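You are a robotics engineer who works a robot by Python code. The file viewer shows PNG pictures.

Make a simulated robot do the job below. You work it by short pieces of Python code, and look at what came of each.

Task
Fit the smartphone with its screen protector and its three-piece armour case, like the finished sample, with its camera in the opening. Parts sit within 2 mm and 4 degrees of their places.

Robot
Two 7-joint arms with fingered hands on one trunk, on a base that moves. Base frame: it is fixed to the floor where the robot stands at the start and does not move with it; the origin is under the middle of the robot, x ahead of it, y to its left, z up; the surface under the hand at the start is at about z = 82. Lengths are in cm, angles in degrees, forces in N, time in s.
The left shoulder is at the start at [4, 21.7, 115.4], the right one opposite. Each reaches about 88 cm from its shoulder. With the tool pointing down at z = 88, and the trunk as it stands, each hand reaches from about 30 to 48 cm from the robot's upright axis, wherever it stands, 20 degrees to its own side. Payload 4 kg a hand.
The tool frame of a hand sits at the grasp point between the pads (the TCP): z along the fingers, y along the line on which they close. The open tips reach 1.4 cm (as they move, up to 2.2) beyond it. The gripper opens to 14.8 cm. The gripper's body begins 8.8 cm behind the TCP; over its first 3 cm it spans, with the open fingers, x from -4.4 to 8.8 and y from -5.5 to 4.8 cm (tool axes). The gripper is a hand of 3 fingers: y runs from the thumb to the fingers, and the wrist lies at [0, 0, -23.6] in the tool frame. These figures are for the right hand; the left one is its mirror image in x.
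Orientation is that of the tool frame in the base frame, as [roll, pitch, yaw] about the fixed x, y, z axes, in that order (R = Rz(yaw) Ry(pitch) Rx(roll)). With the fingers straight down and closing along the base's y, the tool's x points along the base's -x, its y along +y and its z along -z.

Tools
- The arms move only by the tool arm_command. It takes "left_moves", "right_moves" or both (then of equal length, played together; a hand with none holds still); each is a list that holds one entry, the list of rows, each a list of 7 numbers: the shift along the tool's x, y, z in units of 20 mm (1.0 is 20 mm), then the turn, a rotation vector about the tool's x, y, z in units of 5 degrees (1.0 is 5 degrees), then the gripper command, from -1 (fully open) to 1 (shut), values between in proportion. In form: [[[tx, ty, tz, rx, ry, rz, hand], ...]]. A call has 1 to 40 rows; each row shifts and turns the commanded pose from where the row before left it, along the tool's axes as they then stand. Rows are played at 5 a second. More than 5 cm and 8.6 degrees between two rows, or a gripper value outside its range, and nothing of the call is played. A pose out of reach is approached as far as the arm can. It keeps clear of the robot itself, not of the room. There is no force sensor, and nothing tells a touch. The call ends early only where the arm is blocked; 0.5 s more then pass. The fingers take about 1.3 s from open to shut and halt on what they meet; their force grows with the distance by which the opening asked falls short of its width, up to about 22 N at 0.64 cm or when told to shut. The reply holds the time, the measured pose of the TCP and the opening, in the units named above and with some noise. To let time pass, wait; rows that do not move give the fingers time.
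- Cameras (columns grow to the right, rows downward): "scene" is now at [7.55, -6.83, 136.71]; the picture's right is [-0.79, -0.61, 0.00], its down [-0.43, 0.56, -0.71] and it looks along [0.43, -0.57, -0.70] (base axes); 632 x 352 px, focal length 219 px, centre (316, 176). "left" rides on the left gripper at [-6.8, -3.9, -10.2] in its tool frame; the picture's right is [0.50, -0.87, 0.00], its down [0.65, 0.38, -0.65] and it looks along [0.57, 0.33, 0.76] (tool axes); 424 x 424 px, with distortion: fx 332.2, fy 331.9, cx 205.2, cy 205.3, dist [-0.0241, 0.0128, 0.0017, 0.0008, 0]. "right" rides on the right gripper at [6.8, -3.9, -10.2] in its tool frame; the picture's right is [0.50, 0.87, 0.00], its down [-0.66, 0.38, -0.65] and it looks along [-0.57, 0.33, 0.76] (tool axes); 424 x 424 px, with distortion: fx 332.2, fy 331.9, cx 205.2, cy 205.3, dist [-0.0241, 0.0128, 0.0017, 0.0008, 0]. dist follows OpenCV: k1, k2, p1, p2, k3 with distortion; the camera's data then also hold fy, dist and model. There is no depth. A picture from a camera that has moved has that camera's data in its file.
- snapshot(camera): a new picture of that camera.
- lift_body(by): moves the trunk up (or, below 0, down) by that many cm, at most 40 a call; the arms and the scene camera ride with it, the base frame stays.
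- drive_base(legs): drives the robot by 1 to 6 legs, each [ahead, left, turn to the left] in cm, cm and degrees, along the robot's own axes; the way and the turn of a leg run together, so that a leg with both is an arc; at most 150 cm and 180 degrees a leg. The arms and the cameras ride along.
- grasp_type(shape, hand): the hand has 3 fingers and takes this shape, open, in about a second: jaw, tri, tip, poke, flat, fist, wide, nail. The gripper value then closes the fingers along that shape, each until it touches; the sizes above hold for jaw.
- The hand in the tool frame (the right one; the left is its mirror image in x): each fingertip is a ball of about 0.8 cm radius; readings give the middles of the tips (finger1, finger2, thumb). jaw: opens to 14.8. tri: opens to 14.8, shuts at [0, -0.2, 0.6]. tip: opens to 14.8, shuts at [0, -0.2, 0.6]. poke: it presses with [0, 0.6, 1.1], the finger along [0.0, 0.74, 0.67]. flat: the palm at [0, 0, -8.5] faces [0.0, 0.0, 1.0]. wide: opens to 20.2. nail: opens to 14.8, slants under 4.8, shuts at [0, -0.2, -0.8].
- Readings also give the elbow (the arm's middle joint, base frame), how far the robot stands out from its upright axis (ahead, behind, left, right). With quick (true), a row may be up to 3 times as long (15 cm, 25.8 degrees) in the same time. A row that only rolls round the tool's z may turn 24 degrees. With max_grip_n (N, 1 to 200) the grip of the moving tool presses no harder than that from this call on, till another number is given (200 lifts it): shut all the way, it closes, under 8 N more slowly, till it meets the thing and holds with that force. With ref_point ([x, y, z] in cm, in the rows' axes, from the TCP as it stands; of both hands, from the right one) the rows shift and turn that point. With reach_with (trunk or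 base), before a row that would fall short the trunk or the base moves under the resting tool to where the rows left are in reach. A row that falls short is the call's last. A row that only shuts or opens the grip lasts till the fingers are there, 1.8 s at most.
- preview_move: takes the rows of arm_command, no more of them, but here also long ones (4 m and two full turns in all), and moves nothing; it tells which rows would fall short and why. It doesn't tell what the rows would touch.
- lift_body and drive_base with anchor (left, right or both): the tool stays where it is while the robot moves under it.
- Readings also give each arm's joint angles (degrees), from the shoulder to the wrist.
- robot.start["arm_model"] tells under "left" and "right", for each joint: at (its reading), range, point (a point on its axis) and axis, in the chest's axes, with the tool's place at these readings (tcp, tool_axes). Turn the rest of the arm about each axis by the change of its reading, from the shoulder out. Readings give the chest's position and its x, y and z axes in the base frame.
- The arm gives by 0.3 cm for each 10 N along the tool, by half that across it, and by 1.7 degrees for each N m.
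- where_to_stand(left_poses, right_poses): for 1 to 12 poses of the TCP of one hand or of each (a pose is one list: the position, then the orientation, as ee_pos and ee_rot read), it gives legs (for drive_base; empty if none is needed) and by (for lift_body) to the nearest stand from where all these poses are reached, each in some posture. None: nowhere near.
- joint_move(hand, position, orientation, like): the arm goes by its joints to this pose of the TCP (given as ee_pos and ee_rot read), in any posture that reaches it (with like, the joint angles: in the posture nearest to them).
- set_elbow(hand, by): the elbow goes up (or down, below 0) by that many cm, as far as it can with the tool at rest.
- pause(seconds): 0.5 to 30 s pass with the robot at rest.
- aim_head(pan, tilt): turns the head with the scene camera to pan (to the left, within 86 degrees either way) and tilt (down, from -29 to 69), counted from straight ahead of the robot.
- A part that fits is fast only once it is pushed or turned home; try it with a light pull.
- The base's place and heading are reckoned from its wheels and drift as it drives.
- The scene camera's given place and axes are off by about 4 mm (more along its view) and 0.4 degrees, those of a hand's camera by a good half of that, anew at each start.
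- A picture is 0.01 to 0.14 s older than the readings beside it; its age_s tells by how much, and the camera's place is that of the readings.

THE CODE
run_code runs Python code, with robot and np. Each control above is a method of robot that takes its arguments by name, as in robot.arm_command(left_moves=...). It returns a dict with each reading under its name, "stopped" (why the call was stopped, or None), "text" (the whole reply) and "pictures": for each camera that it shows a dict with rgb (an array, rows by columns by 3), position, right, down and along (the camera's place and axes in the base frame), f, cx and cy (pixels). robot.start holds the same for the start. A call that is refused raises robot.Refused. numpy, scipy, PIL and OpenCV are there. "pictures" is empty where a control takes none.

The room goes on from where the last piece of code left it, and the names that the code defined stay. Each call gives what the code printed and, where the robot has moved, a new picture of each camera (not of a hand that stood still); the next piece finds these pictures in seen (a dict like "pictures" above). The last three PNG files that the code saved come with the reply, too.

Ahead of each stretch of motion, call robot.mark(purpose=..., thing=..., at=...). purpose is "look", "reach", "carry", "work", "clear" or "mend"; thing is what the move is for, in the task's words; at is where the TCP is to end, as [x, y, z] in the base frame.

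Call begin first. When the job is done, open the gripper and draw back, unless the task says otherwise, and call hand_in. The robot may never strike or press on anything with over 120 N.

Request:
begin()

```text
The code runs in /workdir/runs/start0.
clock: 0.0
left_ee_pos: [49.51, -7.79, 105.93]
left_ee_rot: [179.9, 0.0, 180.0]
left_opening: 14.8
left_shape: jaw
left_fingertips: [[-7.14, 4.03, 0.62], [7.08, 4.1, 0.58], [0.02, -8.22, 0.58]]
left_joint angles: [110.3, -0.8, -94.2, 72.7, -106.1, 112.0, -53.5]
left_elbow: [37.99, 18.22, 127.88]
right_ee_pos: [33.08, -37.07, 112.35]
right_ee_rot: [179.9, 0.0, 179.9]
right_opening: 14.79
right_shape: jaw
right_fingertips: [[7.09, 4.11, 0.68], [-7.13, 4.11, 0.74], [-0.07, -8.24, 0.6]]
right_joint angles: [-0.7, 133.5, 9.6, 119.2, -74.6, 90.6, 91.1]
right_elbow: [7.65, -48.11, 140.64]
trunk travel left (down, up): [-32.5, 18.1]
robot x, y, heading: [0.1, -0.08, -0.2]
stands out: [59.0, 27.6, 27.6, 56.1]
chest position: [0.47, -0.26, 115.32]
chest axes: [[1.0, 0.0, -0.0038], [0.0, 1.0, 0.002], [0.0038, -0.002, 1.0]]
head pan, tilt: [-52.5, 44.3]
at 0 s; pictures: scene, right, left
```

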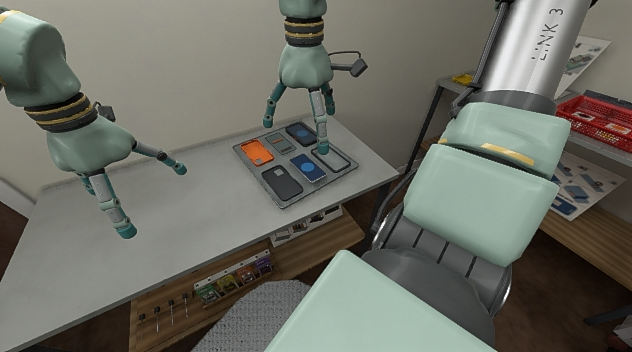

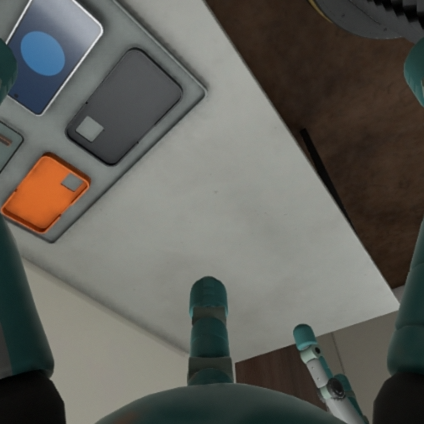

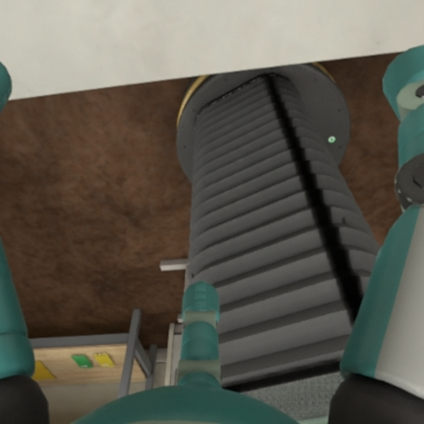

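```python
from PIL import Image
import cv2, json
S=robot.start
print(S.keys())
for k,v in S['pictures'].items():
    print(k,{a:(b if a!='rgb' else b.shape) for a,b in v.items()})
print(S['text'])
print(S['arm_model'])
def crop(p,box,s,name):
    im=Image.fromarray(p['rgb'] if isinstance(p,dict) else p).crop(box)
    im=im.resize((int(im.width*s),int(im.height*s)),Image.BICUBIC); im.save(name)
crop(S['pictures']['scene'],(220,105,380,225),7,'a.png')
crop(S['pictures']['right'],(0,0,230,260),4,'b.png')
```

```text
dict_keys(['stopped', 'text', 'clock', 'left_ee_pos', 'left_ee_rot', 'left_opening', 'left_shape', 'left_fingertips', 'left_joint angles', 'left_elbow', 'right_ee_pos', 'right_ee_rot', 'right_opening', 'right_shape', 'right_fingertips', 'right_joint angles', 'right_elbow', 'trunk travel left (down, up)', 'robot x, y, heading', 'stands out', 'chest position', 'chest axes', 'head pan, tilt', 'pictures', 'arm_model'])
scene {'position': array([  7.55,  -6.83, 136.71]), 'right': array([-0.7935, -0.6086,  0.0018]), 'down': array([-0.4278,  0.5557, -0.7128]), 'along': array([ 0.4328, -0.5664, -0.7013]), 'f': 218.8, 'cx': 316.0, 'cy': 176.0, 'age_s': 0.129, 'rgb': (352, 632, 3)}
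right {'position': array([ 26.29, -41.11, 122.54]), 'right': array([-0.5006,  0.8657,  0.0027]), 'down': array([0.6558, 0.3772, 0.6539]), 'along': array([ 0.5651,  0.3291, -0.7566]), 'f': 332.2, 'cx': 205.2, 'cy': 205.3, 'fy': 331.9, 'dist': array([-0.0241,  0.0128,  0.0017,  0.0008,  0.    ]), 'model': 'radial', 'age_s': 0.102, 'rgb': (424, 424, 3)}
left {'position': array([ 56.37, -11.76, 116.22]), 'right': array([-4.995e-01, -8.662e-01, -3.000e-04]), 'down': array([-0.6549,  0.3775,  0.6546]), 'along': array([-0.567 ,  0.3272, -0.756 ]), 'f': 332.2, 'cx': 205.2, 'cy': 205.3, 'fy': 331.9, 'dist': array([-0.0241,  0.0128,  0.0017,  0.0008,  0.    ]), 'model': 'radial', 'age_s': 0.126, 'rgb': (424, 424, 3)}
clock: 0.0
left_ee_pos: [49.51, -7.79, 105.93]
left_ee_rot: [179.9, 0.0, 180.0]
left_opening: 14.8
left_shape: jaw
left_fingertips: [[-7.14, 4.03, 0.62], [7.08, 4.1, 0.58], [0.02, -8.22, 0.58]]
left_joint angles: [110.3, -0.8, -94.2, 72.7, -106.1, 112.0, -53.5]
left_elbow: [37.99, 18.22, 127.88]
right_ee_pos: [33.08, -37.07, 112.35]
right_ee_rot: [179.9, 0.0, 179.9]
right_opening: 14.79
right_shape: jaw
right_fingertips: [[7.09, 4.11, 0.68], [-7.13, 4.11, 0.74], [-0.07, -8.24, 0.6]]
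right_joint angles: [-0.7, 133.5, 9.6, 119.2, -74.6, 90.6, 91.1]
right_elbow: [7.65, -48.11, 140.64]
trunk travel left (down, up): [-32.5, 18.1]
robot x, y, heading: [0.1, -0.08, -0.2]
stands out: [59.0, 27.6, 27.6, 56.1]
chest position: [0.47, -0.26, 115.32]
chest axes: [[1.0, 0.0, -0.0038], [0.0, 1.0, 0.002], [0.0038, -0.002, 1.0]]
head pan, tilt: [-52.5, 44.3]
{'left': {'at': [110.25, -0.76, -94.19, 72.7, -106.09, 112.04, -53.51], 'range': [[-66.0, 170.0], [-23.0, 147.0], [-147.0, 147.0], [2.0, 144.0], [-164.0, 164.0], [-164.0, 164.0], [-172.0, 172.0]], 'point': [[3.57, 14.87, 0.07], [3.57, 21.88, 0.05], [13.83, 21.75, 3.88], [37.82, 18.43, 12.61], [43.09, 10.78, 14.0], [48.59, -7.27, 14.68], [48.62, -7.29, 9.18]], 'axis': [[0.0, -1.0, 0.002], [-0.3496, 0.0018, 0.9369], [-0.9368, 0.0126, -0.3496], [0.3496, 0.0713, -0.9342], [-0.2912, 0.956, -0.036], [0.5114, 0.6978, 0.5015], [-0.0067, 0.003, 1.0]], 'slides': [False, False, False, False, False, False, False], 'tcp': [48.74, -7.35, -8.89], 'tool_axes': [[-1.0, -0.0002, -0.0067], [-0.0002, 1.0, -0.003], [0.0067, -0.003, -1.0]]}, 'right': {'at': [-0.67, 133.48, 9.56, 119.16, -74.56, 90.58, 91.07], 'range': [[-66.0, 170.0], [-23.0, 147.0], [-147.0, 147.0], [2.0, 144.0], [-164.0, 164.0], [-164.0, 164.0], [-172.0, 172.0]], 'point': [[3.57, -14.41, 0.12], [3.57, -21.43, 0.14], [3.63, -29.36, 7.69], [6.74, -47.54, 25.66], [15.83, -45.24, 25.52], [32.06, -36.69, 21.03], [32.1, -36.7, 15.53]], 'axis': [[0.0, -1.0, 0.002], [-1.0, 0.0, 0.008], [0.0055, -0.7243, 0.6895], [-0.1604, 0.68, 0.7155], [0.8593, 0.4529, -0.2378], [-0.0126, 0.8646, -0.5023], [0.0067, -0.0023, -1.0]], 'slides': [False, False, False, False, False, False, False], 'tcp': [32.22, -36.74, -2.54], 'tool_axes': [[-1.0, 0.0001, -0.0067], [0.0001, 1.0, -0.0023], [0.0067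, -0.0023, -1.0]]}}
at 0 s; pictures: a.png, b.png
```

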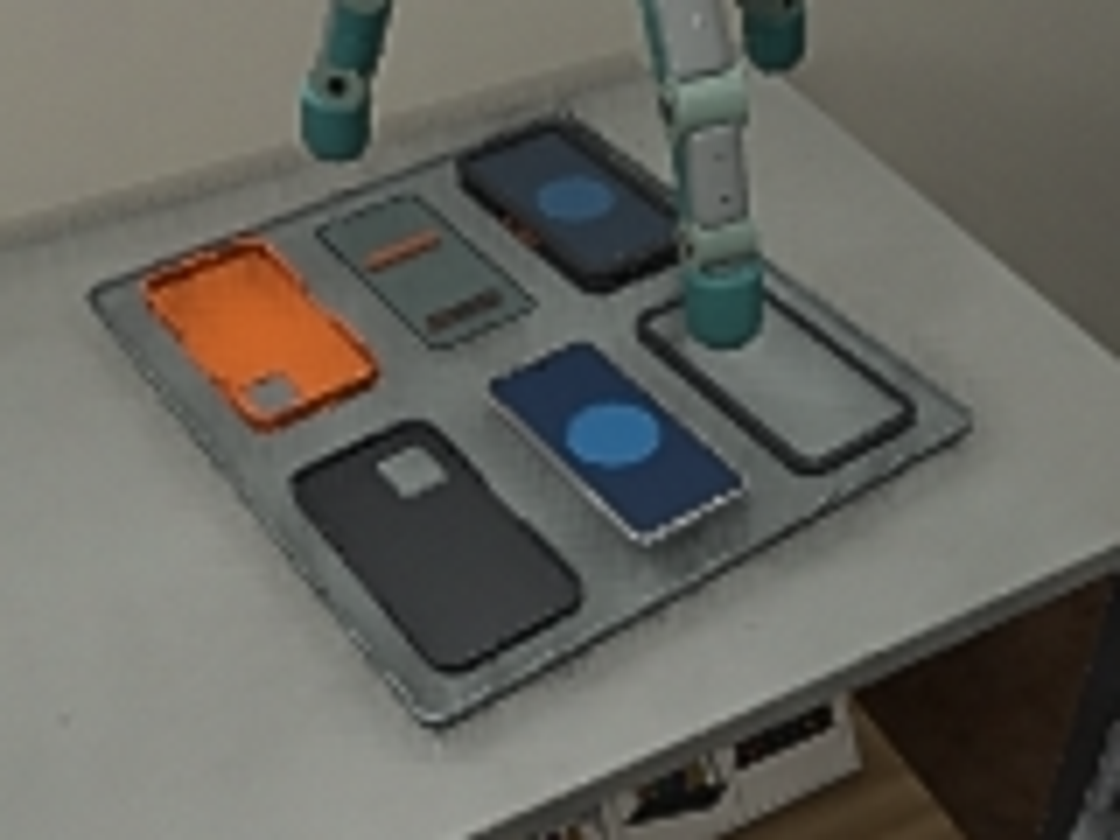

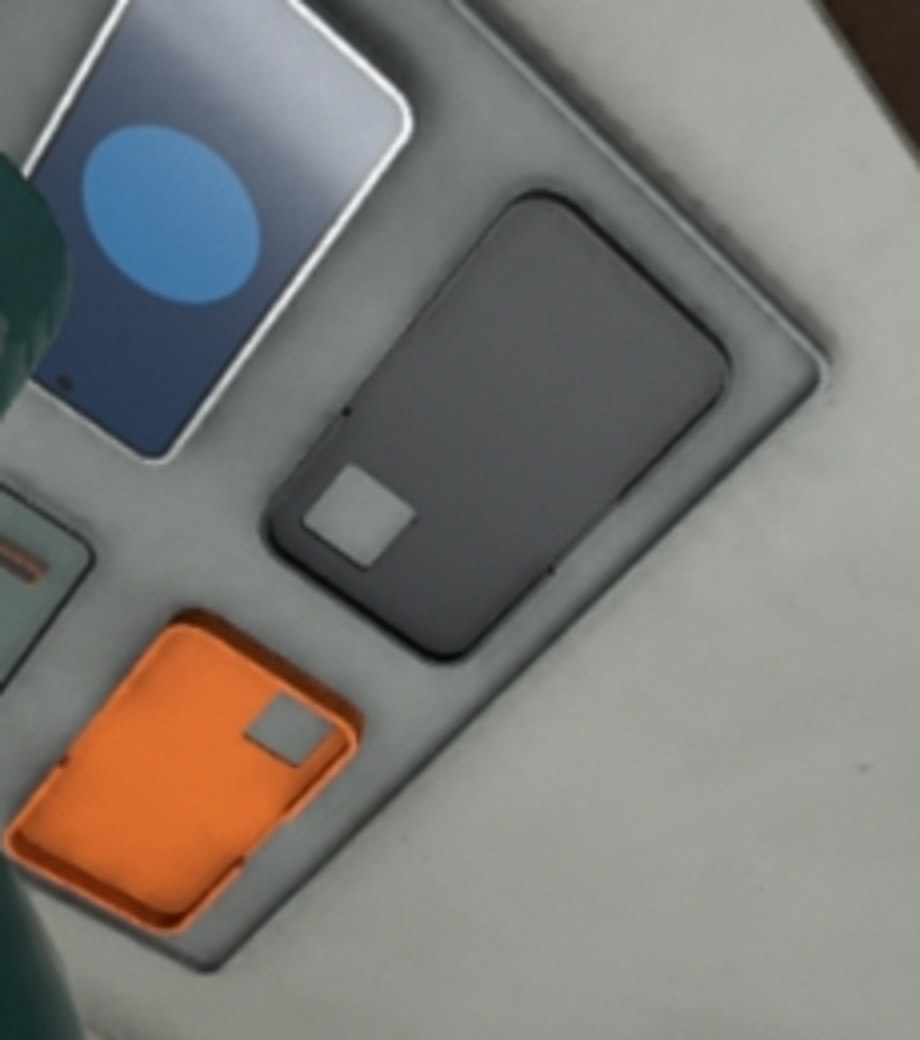

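```python
from scipy.spatial.transform import Rotation as Rot
from PIL import ImageDraw
def proj(p,P):
    P=np.asarray(P,float); d=P-np.array(p['position'])
    z=d@np.array(p['along']); x=(d@np.array(p['right']))/z; y=(d@np.array(p['down']))/z
    if 'dist' in p:
        k1,k2,p1,p2,k3=p['dist']; r2=x*x+y*y; g=1+k1*r2+k2*r2*r2
        x,y=x*g+2*p1*x*y+p2*(r2+2*x*x), y*g+p1*(r2+2*y*y)+2*p2*x*y
    u=p['cx']+p['f']*x; v=p['cy']+p.get('fy',p['f'])*y
    u=np.where(z>0,u,-1e4); v=np.where(z>0,v,-1e4)
    return np.stack([u,v],-1)
def ray(p,uv):
    uv=np.atleast_2d(np.asarray(uv,float))
    K=np.array([[p['f'],0,p['cx']],[0,p.get('fy',p['f']),p['cy']],[0,0,1]])
    n=cv2.undistortPoints(uv.reshape(-1,1,2),K,np.array(p.get('dist',np.zeros(5)),float)).reshape(-1,2)
    d=n[:,:1]*np.array(p['right'])+n[:,1:]*np.array(p['down'])+np.array(p['along'])
    return d/np.linalg.norm(d,axis=1,keepdims=True)
def onz(p,uv,z):
    d=ray(p,uv); o=np.array(p['position']); return o+d*((z-o[2])/d[:,2])[:,None]
def ortho(p,z,x0,x1,y0,y1,s,name=None,grid=5,gain=1):
    # picture: up = +x, left = +y
    H=int((x1-x0)*s); W=int((y1-y0)*s)
    X=x1-(np.arange(H)+.5)/s; Y=y1-(np.arange(W)+.5)/s
    P=np.stack([np.repeat(X[:,None],W,1),np.repeat(Y[None],H,0),np.full((H,W),z)],-1)
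    uv=proj(p,P).astype(np.float32)
    im=cv2.remap(p['rgb'],uv[...,0]-.5,uv[...,1]-.5,cv2.INTER_CUBIC)
    im=np.clip(im.astype(float)*gain,0,255).astype(np.uint8)
    I=Image.fromarray(im)
    if name:
        d=ImageDraw.Draw(I)
        if grid:
            for x in np.arange(np.ceil(x0/grid)*grid,x1,grid):
                for y in np.arange(np.ceil(y0/grid)*grid,y1,grid):
                    u,v=(y1-y)*s,(x1-x)*s; d.line([u-3,v,u+3,v],fill=(255,255,0)); d.line([u,v-3,u,v+3],fill=(255,255,0))
                d.text((2,(x1-x)*s-5),'%g'%x,fill=(255,0,0))
            for y in np.arange(np.ceil(y0/grid)*grid,y1,grid): d.text(((y1-y)*s-8,2),'%g'%y,fill=(255,0,0))
        I.save(name)
    return im
P0=S['pictures']
ortho(P0['scene'],82.5,15,75,-90,-25,16,'a.png');ortho(P0['right'],82.5,15,75,-90,-25,16,'b.png')
crop(P0['scene'],(480,20,632,240),5,'c.png')
```

```text
at 0 s; pictures: a.png, b.png, c.png
```

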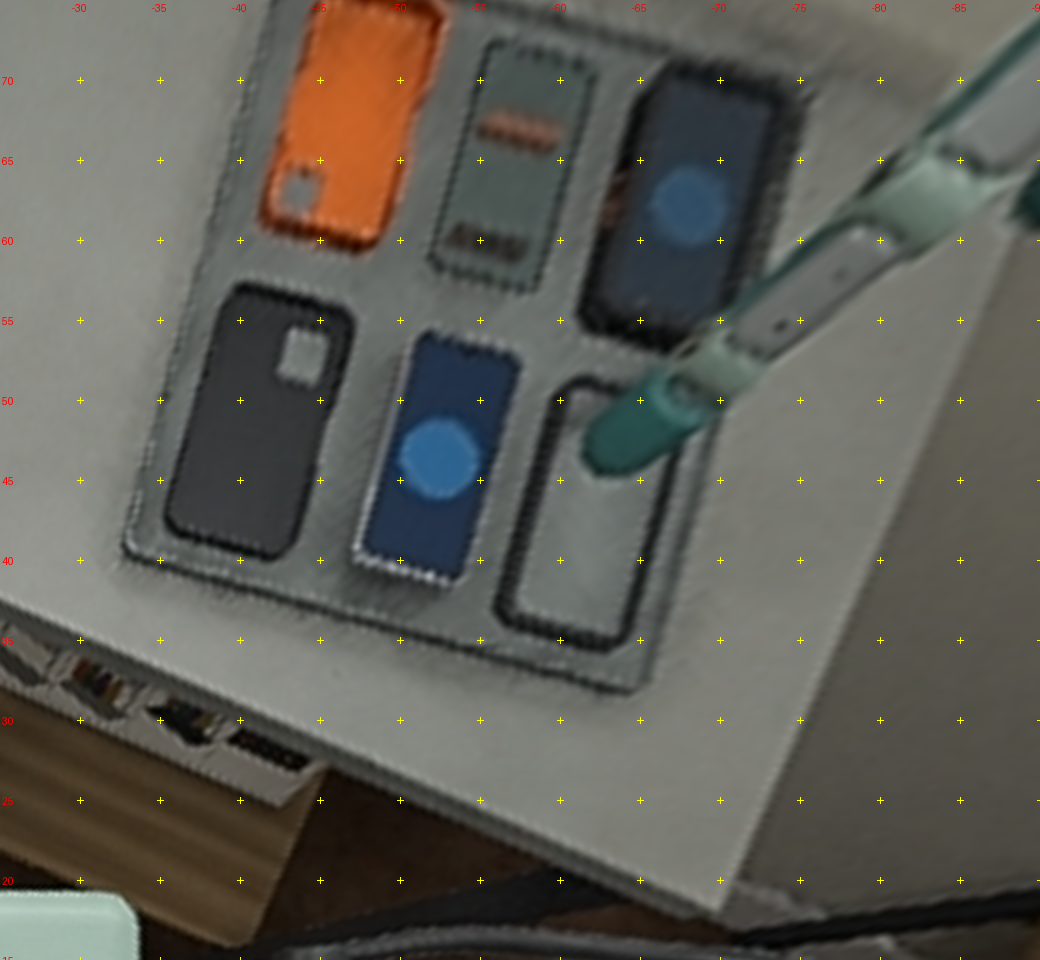

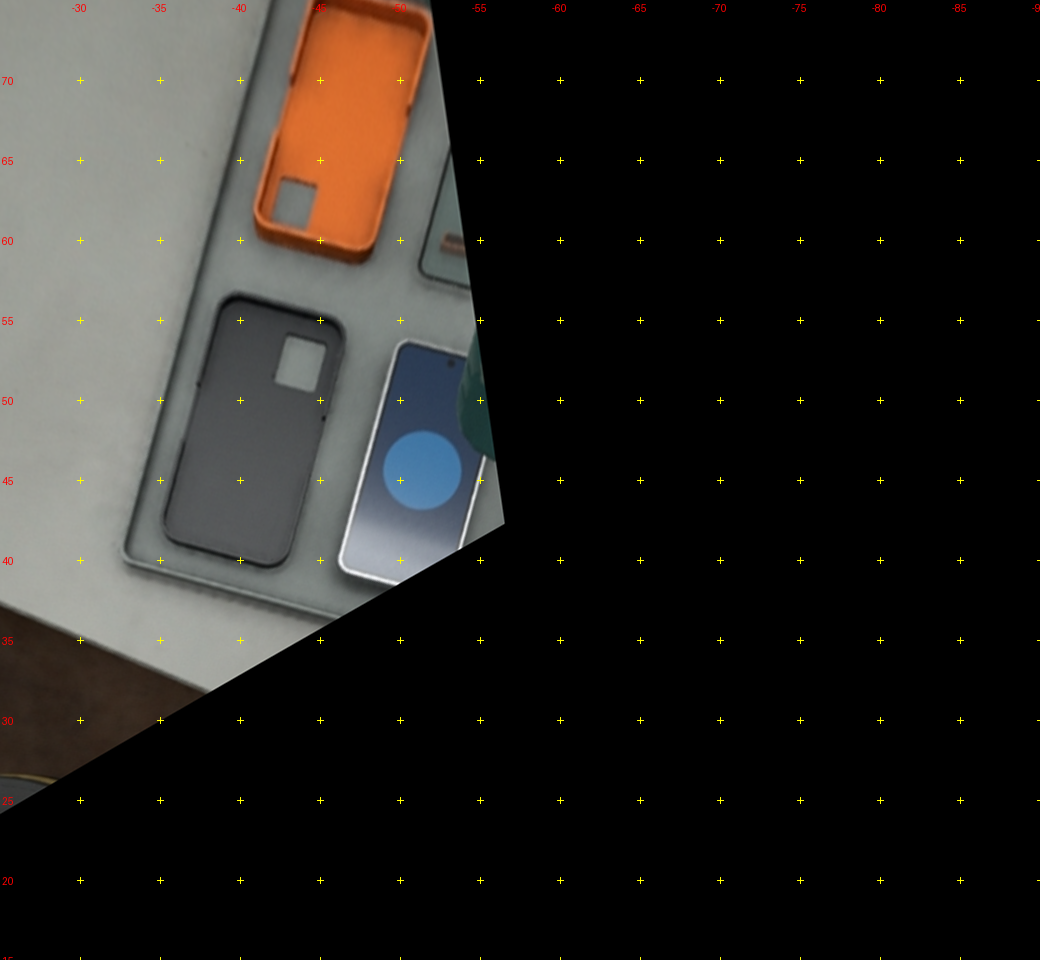

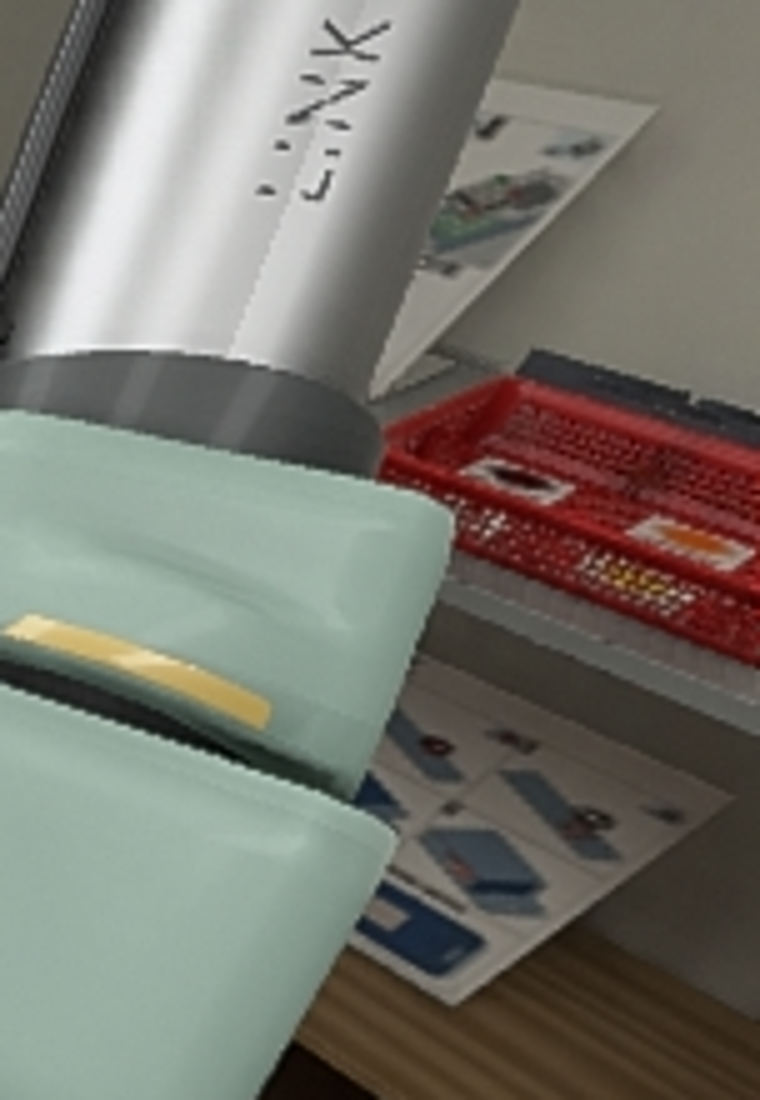

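```python
AM=S['arm_model']
def fk(hand,q):
    m=AM[hand]; R=np.eye(3); t=np.zeros(3); pts=[]; axs=[]
    for i in range(7):
        a=np.array(m['axis'][i]); a/=np.linalg.norm(a); p=np.array(m['point'][i])
        pts.append(R@p+t); axs.append(R@a)
        Ri=Rot.from_rotvec(a*np.radians(q[i]-m['at'][i])).as_matrix()
        t=R@(p-Ri@p)+t; R=R@Ri
    return R@np.array(m['tcp'])+t, R@np.array(m['tool_axes']).T, np.array(pts), np.array(axs)
def Rdown(yaw): return Rot.from_euler('xyz',[180,0,yaw],degrees=True).as_matrix()
poses=[[67.5,-46.5,84,180,0,167],[48,-41,84,180,0,-13],[48,-41,84,180,0,167],[46,-52,85,180,0,167],[65,-57,84,180,0,167],[43,-62,84,180,0,167]]
print(robot.where_to_stand(right_poses=poses))
poses2=[[67.5,-46.5,84,180,0,-13],[48,-41,84,180,0,167],[46,-52,85,180,0,167],[65,-57,84,180,0,-13],[65,-57,84,180,0,167],[43,-62,84,180,0,167],[43,-62,84,180,0,-13]]
print(robot.where_to_stand(right_poses=poses2))
sc=P0['scene']
for uv in [(0,351),(400,178),(330,118),(42,187),(200,262)]: print(uv,onz(sc,uv,82).round(1))
print(onz(P0['right'],[(205,0),(399,308),(190,358)],82).round(1))
print(onz(P0['left'],[(10,99),(400,52)],82).round(1))
```

```text
{'stopped': None, 'text': 'legs: [[15.0, -15.0, 0.0]]\nby: -10.0', 'legs': [[15.0, -15.0, 0.0]], 'by': -10.0, 'pictures': {}}
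{'stopped': None, 'text': 'legs: [[15.0, -15.0, 0.0]]\nby: -10.0', 'legs': [[15.0, -15.0, 0.0]], 'by': -10.0, 'pictures': {}}
(0, 351) [[60.7 25.7 82. ]]
(400, 178) [[ 17.2 -68.3  82. ]]
(330, 118) [[ 60.5 -87.2  82. ]]
(42, 187) [[111.5   9.7  82. ]]
(200, 262) [[45.7 -8.2 82. ]]
[[ 3.170e+01 -3.790e+01  8.200e+01]
 [ 6.120e+01  2.900e+01  8.200e+01]
 [ 1.056e+02  1.000e-01  8.200e+01]]
[[ 54.3  13.7  82. ]
 [ 38.4 -23.4  82. ]]
at 0 s; pictures: scene
```

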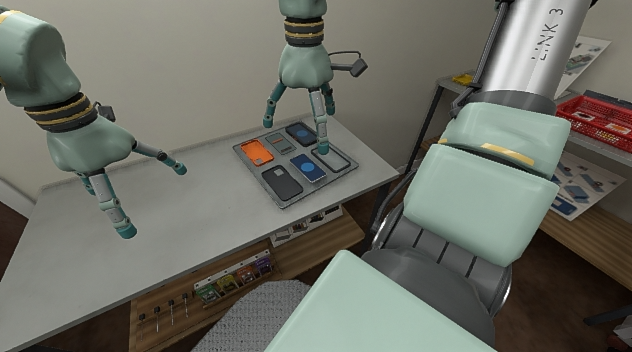

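```python
from scipy.optimize import least_squares
def ik(hand,pos,R,q0,chest,head=0):
    Rc=Rot.from_euler('z',head,degrees=True).as_matrix()
    pc=Rc.T@(np.array(pos)-chest); Rl=Rc.T@R
    rg=np.array(AM[hand]['range'])
    def f(q):
        p,Rr,_,_=fk(hand,q)
        return np.r_[p-pc,Rot.from_matrix(Rr@Rl.T).as_rotvec()*30,(q-q0)*0.002]
    r=least_squares(f,np.clip(q0,rg[:,0]+1,rg[:,1]-1),bounds=(rg[:,0],rg[:,1]))
    return r.x,np.linalg.norm(r.fun[:6])
q0=np.array(S['right_joint angles'])
for ch,hd in [((9,-13,115.3),0),((9,-13,105.3),0),((7,-17,110),0)]:
    print(ch,hd)
    for nm,p in dict(liner=(67.5,-46.5,84),shell=(48,-41,84),prot=(65,-57,84),frame=(43,-62,84)).items():
        q,e=ik('right',p,Rdown(167),q0,np.array(ch),hd); print(nm,q.round(0),round(e,2))
print(fk('right',q0)[2])
```

```text
(9, -13, 115.3) 0
liner [-66. 147.  26.  80. -67.  54. 110.] 3.34
shell [ -60.  137.   29.  123. -105.   54.  157.] 0.0
prot [-66. 147.  10.  70. -46.  53.  85.] 1.17
frame [ -33.  108.    1.  111. -103.   63.  111.] 0.0
(9, -13, 105.3) 0
liner [-64. 147.  38.  70. -76.  78. 100.] 0.0
shell [-41. 140.  23. 124. -85.  56. 143.] 0.0
prot [-59. 142.  22.  67. -65.  74.  85.] 0.0
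frame [-12. 115.  -8. 113. -94.  73. 102.] 0.0
(7, -17, 110) 0
liner [-66. 147.  38.  78. -77.  67. 111.] 3.27
shell [-52. 146.  28. 121. -90.  51. 154.] 0.0
prot [-66. 147.  24.  65. -61.  68.  90.] 0.0
frame [-31. 116.   5. 115. -97.  65. 115.] 0.0
[[  3.57       -14.41         0.12      ]
 [  3.57000312 -21.43         0.14      ]
 [  3.63397156 -29.35736405   7.69273508]
 [  6.75307981 -47.52965657  25.66895127]
 [ 15.84074491 -45.22079035  25.52341867]
 [ 32.06012068 -36.6569011   21.02151343]
 [ 32.09750375 -36.67270142  15.52150863]]
at 0 s; pictures: none, as the robot has not moved
```

```python
def ikm(hand,pos,R,q0,chest,head=0):
    Rc=Rot.from_euler('z',head,degrees=True).as_matrix()
    pc=Rc.T@(np.array(pos)-chest); Rl=Rc.T@R
    rg=np.array(AM[hand]['range']); 
    def f(q):
        p,Rr,_,_=fk(hand,q)
        m=np.minimum(q-rg[:,0],rg[:,1]-q)
        return np.r_[(p-pc)*3,Rot.from_matrix(Rr@Rl.T).as_rotvec()*90,(q-q0)*0.001,np.maximum(0,35-m)*0.01]
    r=least_squares(f,np.clip(q0,rg[:,0]+1,rg[:,1]-1),bounds=(rg[:,0],rg[:,1]),max_nfev=60)
    q=r.x
    return q,np.linalg.norm(r.fun[:6])/3,np.minimum(q-rg[:,0],rg[:,1]-q)[:6].min()
n_=np.array([.916,-.401]); l_=np.array([.401,.916])
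for l,hd,z in [(-8,0,103),(-8,0,98),(-12,0,103),(-4,0,103),(-8,-10,103),(-14,10,103)]:
    ch=np.r_[13*n_+l*l_,z]; print(ch.round(1),hd)
    for nm,p in dict(liner=(67.5,-46.5,84),shell=(48,-41,84),shellup=(48,-41,95),prot=(65,-57,84),frame=(43,-62,84)).items():
        q,e,m=ikm('right',p,Rdown(167),q0,ch,hd); print('  ',nm,q.round(0),round(e,2),round(m))
```

```text
[  8.7 -12.5 103. ] 0
   liner [-63. 146.  40.  68. -79.  83.  97.] 0.0 1
   shell [-46. 130.  38. 123. -94.  75. 139.] 0.0 17
   shellup [-33. 132.  42. 117. -85.  91. 125.] 0.0 15
   prot [-60. 138.  33.  65. -77.  83.  84.] 0.0 6
   frame [ -8. 112.  -5. 111. -97.  83.  98.] 0.0 33
[  8.7 -12.5  98. ] 0
   liner [-60. 146.  43.  66. -82.  92.  93.] 0.0 1
   shell [-41. 129.  43. 121. -92.  85. 133.] 0.0 18
   shellup [-29. 133.  44. 112. -84. 100. 118.] 0.0 14
   prot [-57. 138.  36.  62. -81.  93.  80.] 0.0 9
   frame [ -3. 112.  -1. 109. -98.  94.  92.] 0.0 35
[  7.1 -16.2 103. ] 0
   liner [-66. 147.  48.  69. -85.  85. 102.] 1.06 0
   shell [-50. 136.  42. 121. -93.  74. 143.] 0.0 11
   shellup [-41. 134.  53. 114. -88.  94. 130.] 0.0 13
   prot [-62. 142.  36.  64. -77.  84.  88.] 0.0 4
   frame [-18. 112.   8. 114. -99.  84. 105.] 0.0 30
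[ 10.3  -8.9 103. ] 0
   liner [-61. 142.  37.  71. -79.  82.  95.] 0.0 5
   shell [-40. 125.  32. 125. -96.  77. 133.] 0.0 19
   shellup [-26. 128.  34. 118. -86.  92. 120.] 0.01 19
   prot [-58. 135.  30.  64. -76.  83.  80.] 0.0 8
   frame [  1. 112. -16. 108. -96.  83.  91.] 0.0 35
[  8.7 -12.5 103. ] -10
   liner [-66. 147.  54.  77. -88.  80. 104.] 5.68 0
   shell [-53. 143.  46. 115. -90.  73. 134.] 0.0 4
   shellup [-45. 141.  55. 109. -86.  93. 121.] 0.0 6
   prot [-66. 147.  44.  62. -80.  84.  85.] 2.41 0
   frame [-39. 120.  25. 105. -94.  81.  97.] 0.0 27
[  6.3 -18.  103. ] 10
   liner [-58. 139.  36.  76. -80.  81. 107.] 0.0 8
   shell [-43. 126.  37. 127. -97.  78. 149.] 0.0 17
   shellup [-35. 124.  49. 121. -93. 100. 135.] 0.0 23
   prot [-52. 130.  27.  75. -80.  81.  95.] 0.0 14
   frame [  16.  113.  -28.  120. -100.   83.  108.] 0.0 24
at 0 s; pictures: none, as the robot has not moved
```

```python
rng=np.random.default_rng(0)
rg=np.array(AM['right']['range'])
ch=np.r_[13*n_-10*l_,103]
for nm,p in dict(liner=(67.5,-46.5,84),shell=(48,-41,84),frame=(43,-62,84)).items():
    out=[]
    for i in range(14):
        qq=rg[:,0]+(rg[:,1]-rg[:,0])*rng.uniform(.15,.85,7)
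        q,e,m=ikm('right',p,Rdown(167),qq,ch,0)
        if e<.1: out.append((round(m),q.round(0),(fk('right',q)[2][3]+ch).round(0)))
    print(nm)
    for o in sorted(out,key=lambda a:-a[0]): print('  ',o)
```

```text
liner
   (35, array([  86.,   38.,  -72.,   67.,  127., -129.,   -4.]), array([ 42., -56., 102.]))
   (34, array([ 105.,   38., -113.,   67., -104.,   99.,   98.]), array([ 41., -56., 110.]))
   (34, array([  93.,   39.,  -86.,   67., -130.,  118.,   91.]), array([ 42., -57., 105.]))
   (34, array([  93.,   39.,  -87.,   67., -130.,  118.,   91.]), array([ 42., -57., 105.]))
   (33, array([  85.,   38.,  -70.,   67.,  127., -131.,   -3.]), array([ 42., -56., 101.]))
   (9, array([108., -14., 120.,  67., -90., -90., -95.]), array([ 46., -29., 113.]))
   (8, array([107., -15., 118.,  67., -88., -92., -95.]), array([ 46., -29., 113.]))
   (7, array([ 85., -16.,  70.,  67.,  53., 133.,   6.]), array([ 47., -28., 101.]))
   (7, array([  84.,  -16.,   69.,   67.,  -27., -134.,  -75.]), array([ 47., -29., 101.]))
   (0, array([-66., 147.,  46.,  67., -83.,  86.,  99.]), array([ 41., -54., 114.]))
   (0, array([-66., 147.,  46.,  67., -83.,  86.,  99.]), array([ 41., -54., 114.]))
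shell
   (22, array([  94.,   57.,  -86.,  122.,  135., -116.,   27.]), array([ 34., -65., 105.]))
   (22, array([ 101.,   57.,  -96.,  122.,  132., -109.,   23.]), array([ 33., -65., 107.]))
   (22, array([ 114.,   55., -113.,  122., -109.,   97.,  137.]), array([ 33., -64., 112.]))
   (22, array([  92.,   57.,  -84.,  122.,  135., -118.,   28.]), array([ 34., -65., 104.]))
   (22, array([  85.,   56.,  -75.,  122., -131.,  126.,  124.]), array([ 34., -65., 102.]))
   (14, array([-48., 133.,  41., 122., -94.,  75., 141.]), array([ 33., -61., 119.]))
   (0, array([136., -23., 145., 122.,  48.,  53.,  23.]), array([ 37., -23., 126.]))
   (0, array([ 136.,  -23.,  145.,  122., -104.,  -53., -129.]), array([ 37., -23., 126.]))
   (0, array([136., -23., 145., 122.,  48.,  53.,  23.]), array([ 37., -23., 126.]))
frame
   (31, array([-13., 113.,   1., 113., -98.,  83., 102.]), array([ 18., -69., 116.]))
   (31, array([-13., 114.,  -1., 113., -96.,  81., 102.]), array([ 18., -69., 117.]))
   (31, array([-13., 113.,   1., 113., 130., -83., -31.]), array([ 18., -69., 116.]))
   (31, array([-13., 113.,  -0., 113., -96.,  82., 102.]), array([ 18., -69., 117.]))
   (29, array([  80.,   85.,  -71.,  113.,  135., -122.,   -7.]), array([ 17., -72., 103.]))
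   (23, array([124.,  -0., 118., 113.,  46.,  64., -10.]), array([ 42., -38., 122.]))
   (18, array([ 86.,  -5.,  77., 113.,  42., 130., -51.]), array([ 48., -35., 101.]))
at 0 s; pictures: none, as the robot has not moved
```

```python
qb=np.array([105,38,-113,67,-104,99,98.])
for z in (115.3,109,104):
    ch=np.array([8.5,-14.2,z]); print(z)
    for nm,p in dict(liner=(67.5,-46.5,84),linerup=(67.5,-46.5,95),shell=(48,-41,84),shellup=(48,-41,95),prot=(65,-57,84),frame=(43,-62,84)).items():
        q,e,m=ikm('right',p,Rdown(167),qb,ch,0); print('  ',nm,q.round(0),round(e,2),round(m),(fk('right',q)[2][3]+ch).round(0))
```

```text
115.3
   liner [  92.   38. -111.   67. -105.   86.  105.] 0.0 36 [ 42. -56. 115.]
   linerup [ 104.   39. -112.   69. -105.   98.  100.] 0.0 35 [ 42. -56. 122.]
   shell [  82.   57.  -96.  122. -130.   98.  139.] 0.0 22 [ 34. -65. 112.]
   shellup [ 108.   57. -107.  124. -113.  100.  137.] 0.0 20 [ 34. -65. 122.]
   prot [  92.   48. -112.   65. -105.   86.   93.] 0.0 35 [ 38. -61. 115.]
   frame [  96.   85. -112.  112. -122.   89.  104.] 0.0 32 [ 18. -72. 115.]
109
   liner [  99.   39. -112.   69. -105.   93.  103.] 0.0 35 [ 42. -56. 113.]
   linerup [ 110.   38. -112.   66. -106.  107.   94.] 0.0 35 [ 41. -56. 119.]
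   shell [  95.   58. -100.  124. -122.  101.  138.] 0.0 20 [ 34. -65. 111.]
   shellup [ 117.   56. -107.  121. -108.  106.  132.] 0.0 23 [ 33. -64. 119.]
   prot [  99.   49. -112.   67. -107.   94.   90.] 0.0 35 [ 38. -61. 112.]
   frame [ 108.   87. -112.  114. -123.  104.   98.] 0.0 30 [ 17. -72. 110.]
104
   liner [ 104.   39. -112.   69. -105.   99.  100.] 0.0 35 [ 42. -56. 111.]
   linerup [ 114.   36. -112.   62. -107.  114.   89.] 0.0 35 [ 41. -55. 116.]
   shell [ 109.   57. -108.  124. -113.  100.  137.] 0.0 20 [ 33. -65. 111.]
   shellup [ 124.   55. -106.  118. -104.  112.  127.] 0.0 26 [ 32. -64. 117.]
   prot [ 105.   49. -112.   67. -108.  101.   87.] 0.0 35 [ 37. -61. 110.]
   frame [ 114.   87. -109.  114. -125.  116.   92.] 0.0 30 [ 17. -72. 105.]
at 0 s; pictures: none, as the robot has not moved
```

```python
robot.mark(purpose="reach",thing="orange liner of the case",at=[41,-51,112])
r=robot.drive_base(legs=[[8,-14,0]])
print(r['text'])
```

```text
clock: 1.9
left_ee_pos: [57.72, -21.95, 105.89]
left_ee_rot: [179.7, -0.1, 180.0]
left_opening: 14.8
left_shape: jaw
left_fingertips: [[-7.14, 4.03, 0.62], [7.08, 4.1, 0.58], [0.02, -8.22, 0.58]]
left_joint angles: [110.2, -1.0, -94.3, 72.4, -106.0, 112.2, -53.7]
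left_elbow: [46.54, 4.02, 127.97]
right_ee_pos: [41.24, -51.35, 112.27]
right_ee_rot: [179.7, -0.1, 179.9]
right_opening: 14.79
right_shape: jaw
right_fingertips: [[7.09, 4.11, 0.68], [-7.13, 4.11, 0.74], [-0.07, -8.24, 0.6]]
right_joint angles: [-0.8, 133.4, 9.5, 119.1, -74.6, 90.6, 91.0]
right_elbow: [15.23, -62.03, 140.58]
trunk travel left (down, up): [-32.5, 18.1]
robot x, y, heading: [8.26, -13.59, -0.2]
stands out: [59.1, 27.6, 27.6, 56.4]
chest position: [8.63, -14.4, 115.28]
chest axes: [[1.0, 0.0, -0.0047], [0.0, 1.0, 0.0036], [0.0047, -0.0036, 1.0]]
head pan, tilt: [-52.5, 44.3]
at 2 s; pictures: scene, right, left
```

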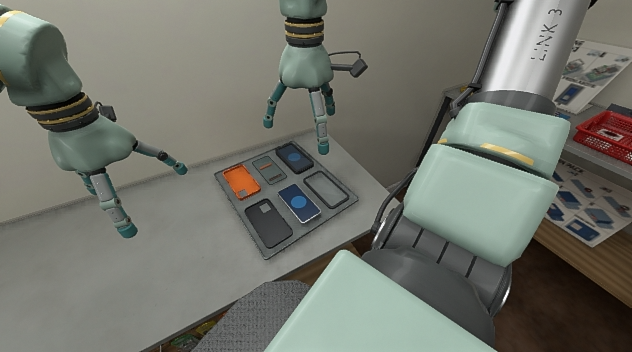

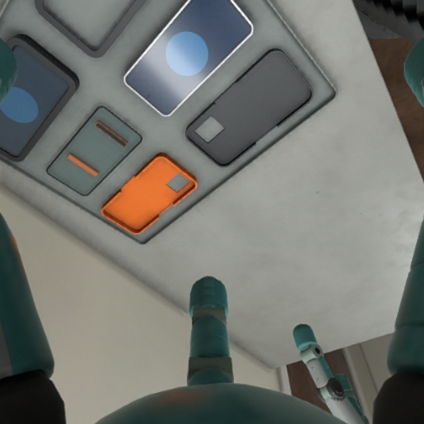

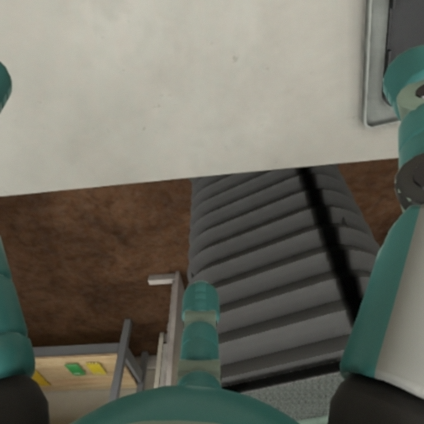

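```python
def snap(cam,n=6):
    ps=[robot.snapshot(camera=cam)['pictures'][cam] for i in range(n)]
    p=dict(ps[0]); p['rgb']=np.clip(np.mean([q['rgb'].astype(float) for q in ps],0)+.5,0,255).astype(np.uint8)
    for k in ('position','right','down','along'): p[k]=np.mean([q[k] for q in ps],0)
    p['sd']=np.std([q['position'] for q in ps],0)
    return p
R1=snap('right'); S1=snap('scene'); print(R1['sd'],R1['position'],S1['position'])
crop(R1,(0,0,220,250),5,'a.png')
ortho(R1,82.8,30,80,-80,-30,20,'b.png',gain=1.3)
ortho(S1,82.8,30,80,-80,-30,20,'c.png',gain=1.3)
```

```text
[0. 0. 0.] [ 34.53 -55.21 122.5 ] [ 15.75 -21.04 136.69]
at 2 s; pictures: a.png, b.png, c.png
```

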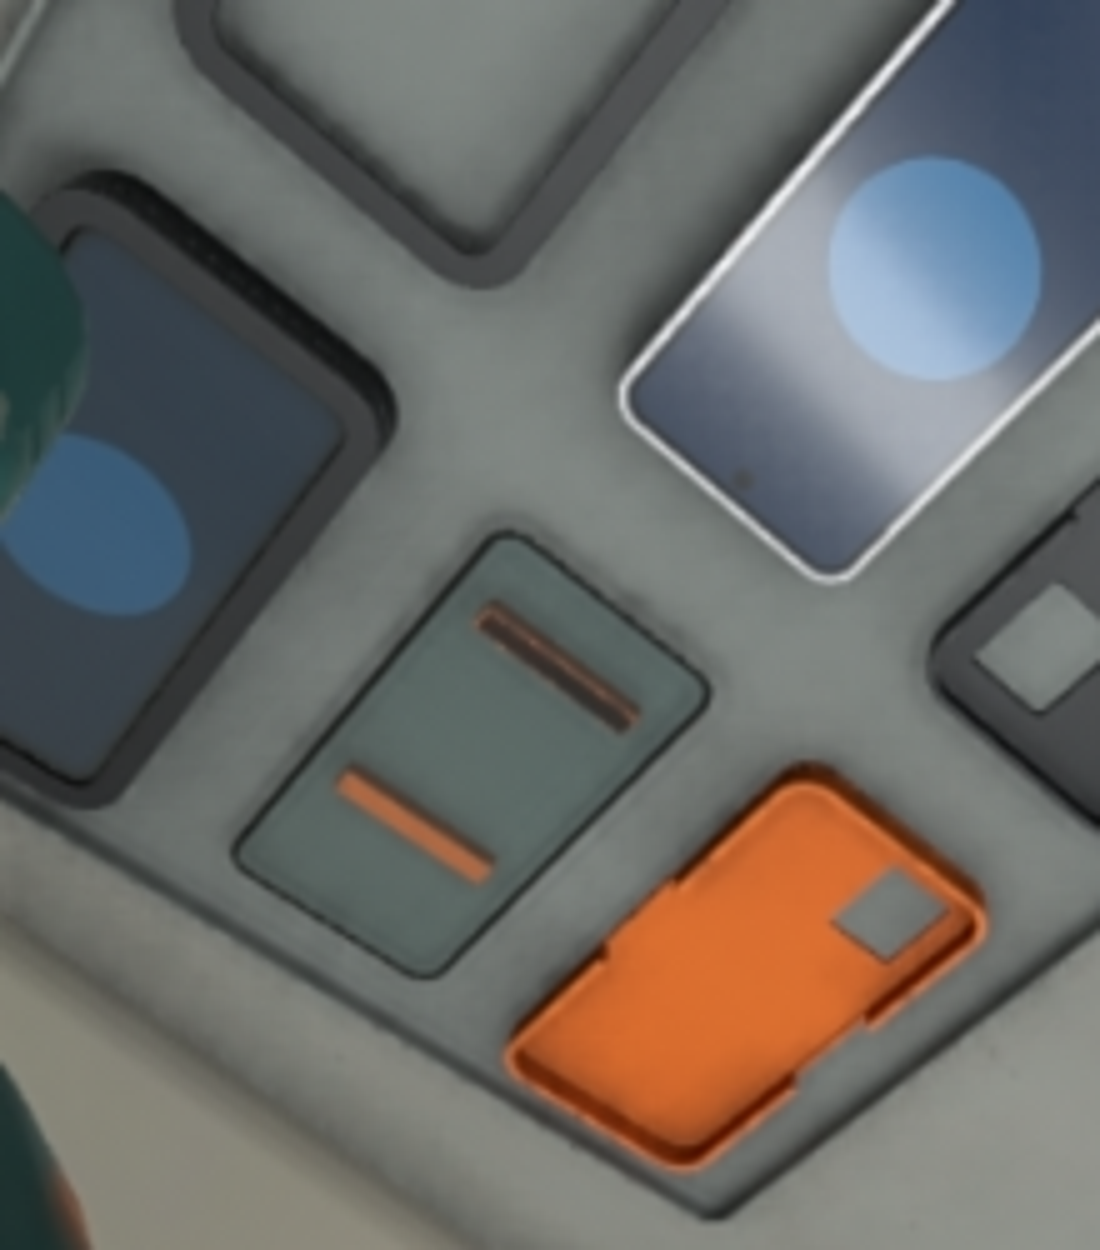

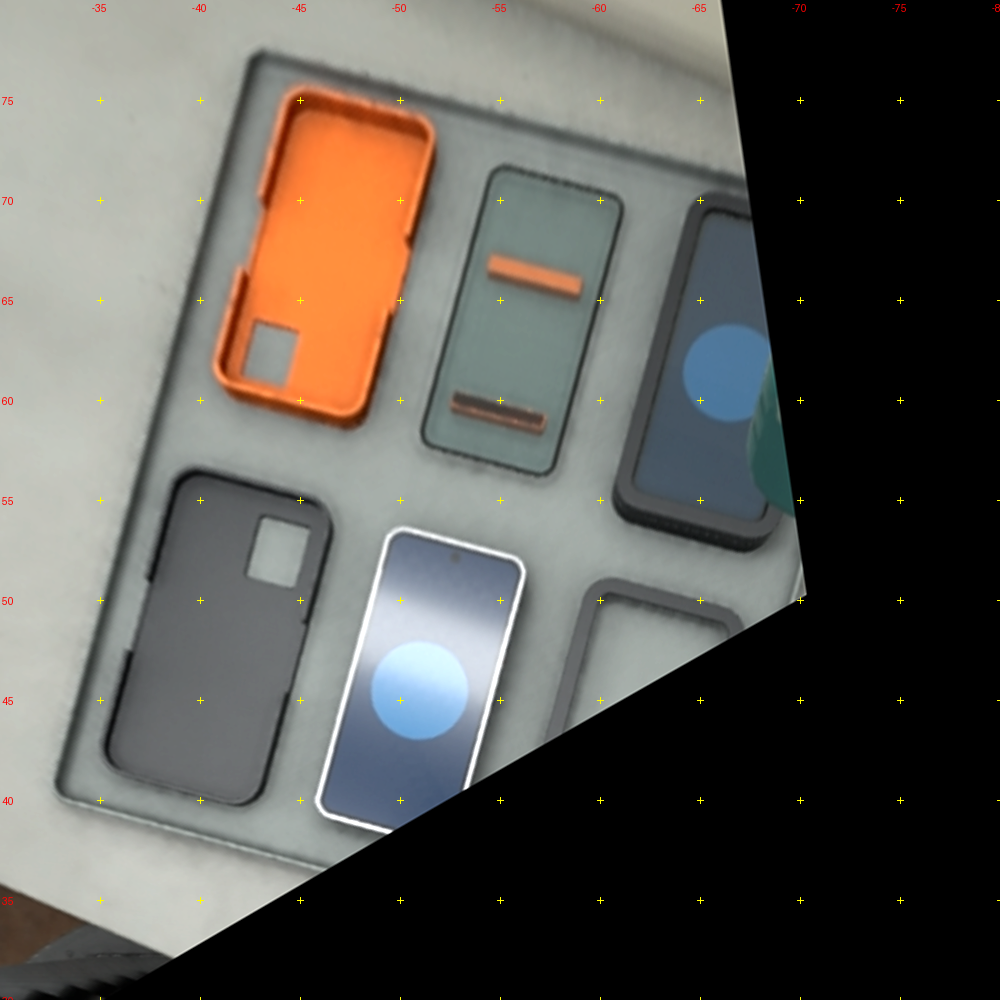

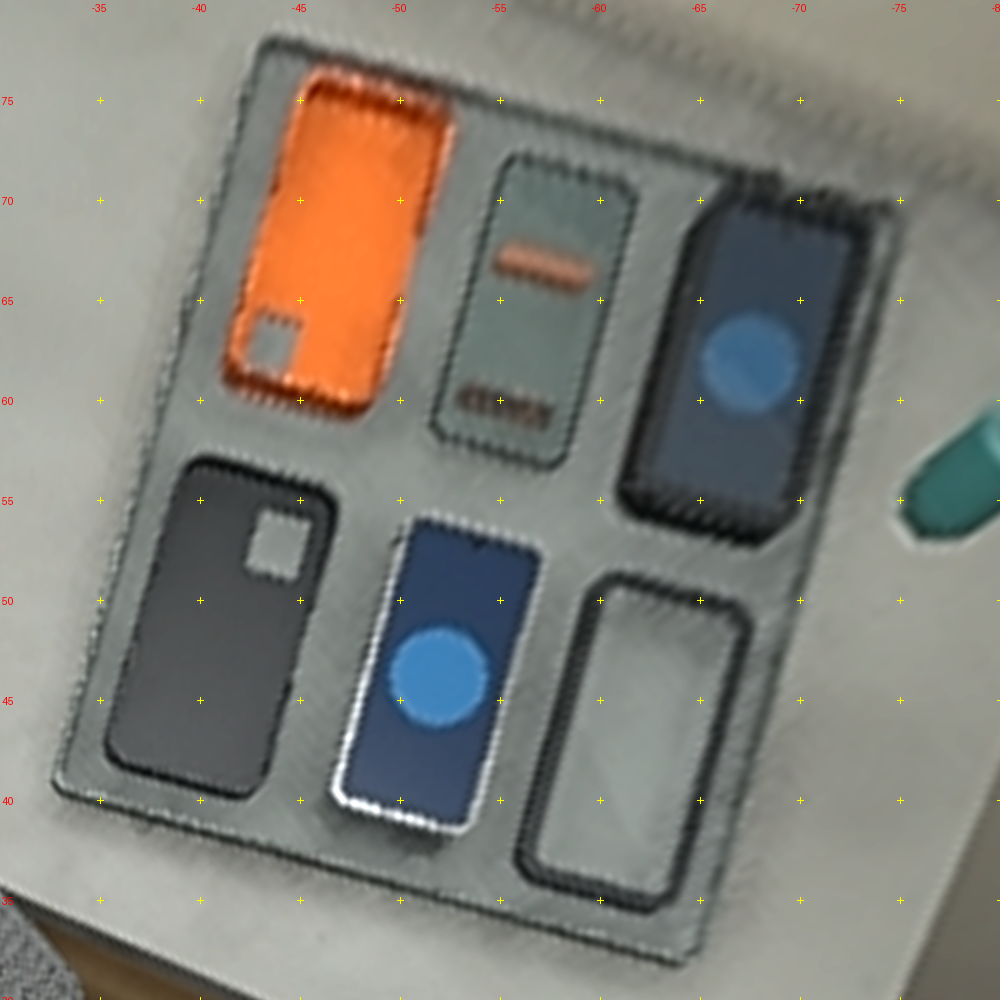

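```python
def pose_of(r,hand='right'):
    return np.array(r[hand+'_ee_pos'],float),Rot.from_euler('xyz',r[hand+'_ee_rot'],degrees=True).as_matrix()
pp,RR=pose_of(r)
CAM_t=RR.T@(R1['position']-pp); CAM_R=RR.T@np.stack([R1['right'],R1['down'],R1['along']],1)
print(CAM_t,CAM_R)
def camat(pos,R):
    p={k:R1[k] for k in ('f','fy','cx','cy','dist')}; M=R@CAM_R
    p.update(position=np.array(pos)+R@CAM_t,right=M[:,0],down=M[:,1],along=M[:,2]); return p
def simview(pos,R,src=None,z=82.8):
    src=src or S1
    p=camat(pos,R); uu,vv=np.meshgrid(np.arange(424)+.5,np.arange(424)+.5)
    P=onz(p,np.stack([uu.ravel(),vv.ravel()],1),z); uv=proj(src,P).reshape(424,424,2).astype(np.float32)
    return cv2.remap(src['rgb'],uv[...,0]-.5,uv[...,1]-.5,cv2.INTER_LINEAR)
ims=[simview(p,Rdown(y)) for p,y in [((42,-58,100),167),((40,-57,98),150),((46,-55,95),150),((44,-50,93),167),((56,-50,93),167),((62,-48,90),167)]]
Image.fromarray(np.vstack([np.hstack(ims[:3]),np.hstack(ims[3:])])).save('a.png')
```

```text
[  6.72109731  -3.81814963 -10.23841708] [[ 0.50262075 -0.65530188 -0.56393918]
 [ 0.86454326  0.37987039  0.32912151]
 [-0.00139607 -0.65296468  0.75735054]]
at 2 s; pictures: a.png
```

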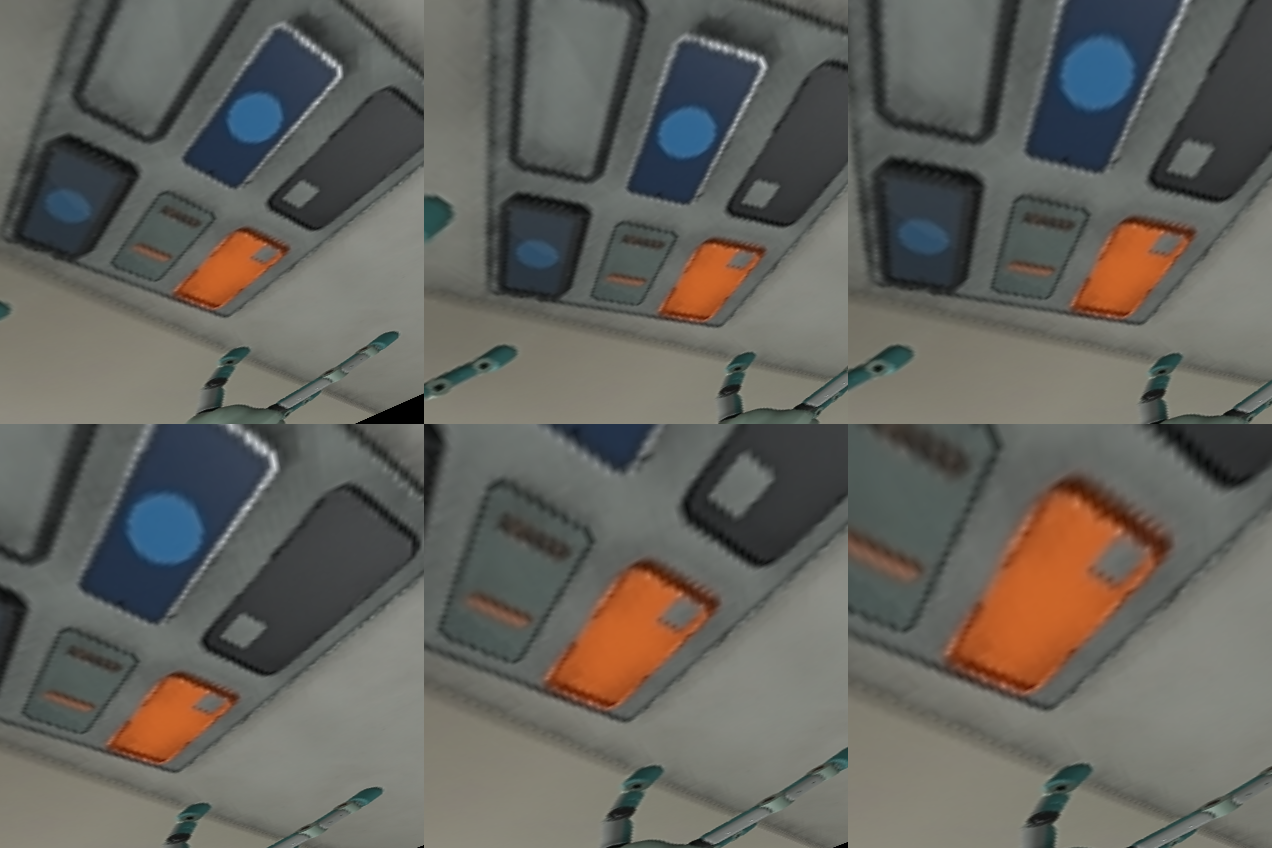

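```python
ch=np.array(r['chest position']); qa=np.array(r['right_joint angles'])
q,e,m=ikm('right',(43,-56,99),Rdown(162),np.array([105,70,-110,118,-115,100,115.]),ch,0); print(q.round(0),e,m)
for t in np.linspace(0,1,9):
    p,Rr,pts,_=fk('right',qa+(q-qa)*t); print((p+ch).round(1),np.degrees(np.arccos(-Rr[2,2])).round(0),(pts[3]+ch).round(0))
qlike=q
```

```text
[ 118.   81. -107.  121. -121.  120.  107.] 0.00038890271098793806 22.64955403520709
code11:5: RuntimeWarning: invalid value encountered in arccos
  p,Rr,pts,_=fk('right',qa+(q-qa)*t); print((p+ch).round(1),np.degrees(np.arccos(-Rr[2,2])).round(0),(pts[3]+ch).round(0))
[ 40.9 -51.2 112.7] nan [ 15. -62. 141.]
[ 37.9 -56.8 111.9] 4.0 [ 10. -65. 137.]
[ 35.5 -60.1 109.2] 8.0 [  6. -68. 132.]
[ 34.4 -61.2 105.6] 11.0 [  5. -70. 127.]
[ 34.8 -60.6 102. ] 14.0 [  6. -71. 122.]
[ 36.4 -59.1  99.3] 15.0 [  9. -72. 118.]
[ 38.5 -57.3  97.8] 13.0 [ 12. -72. 116.]
[ 40.9 -56.1  97.7] 8.0 [ 17. -72. 116.]
[ 43. -56.  99.] nan [ 20. -71. 119.]
at 2 s; pictures: none, as the robot has not moved
```

```python
robot.mark(purpose="reach",thing="orange liner of the case",at=[43,-56,99])
r=robot.joint_move(hand='right',position=[43,-56,99],orientation=[180,0,162],like=[float(x) for x in qlike])
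print(r['text'])
R2=snap('right'); S2=snap('scene')
crop(R2,(0,0,424,424),3,'a.png')
ortho(R2,82.8,30,80,-80,-30,22,'b.png',gain=1.3)
```

```text
clock: 6.7
left_ee_pos: [57.62, -21.99, 106.09]
left_ee_rot: [-180.0, -0.1, 179.9]
left_opening: 14.8
left_shape: jaw
left_fingertips: [[-7.14, 4.03, 0.62], [7.08, 4.1, 0.58], [0.02, -8.22, 0.58]]
left_joint angles: [109.5, -0.7, -94.1, 73.2, -106.6, 111.7, -53.0]
left_elbow: [46.64, 4.17, 127.81]
right_ee_pos: [43.14, -56.03, 98.85]
right_ee_rot: [180.0, -0.1, 161.9]
right_opening: 14.79
right_shape: jaw
right_fingertips: [[7.09, 4.11, 0.68], [-7.13, 4.11, 0.74], [-0.07, -8.24, 0.6]]
right_joint angles: [108.9, 81.9, -97.3, 122.0, -123.5, 121.5, 106.8]
right_elbow: [19.92, -71.15, 118.32]
trunk travel left (down, up): [-32.5, 18.1]
robot x, y, heading: [8.25, -13.57, -0.2]
stands out: [59.0, 27.6, 27.6, 64.5]
chest position: [8.41, -14.32, 116.02]
chest axes: [[1.0, 0.0002, -0.0039], [-0.0002, 1.0, 0.0023], [0.0039, -0.0023, 1.0]]
head pan, tilt: [-52.5, 44.3]
at 7 s; pictures: scene, right, a.png, b.png
```

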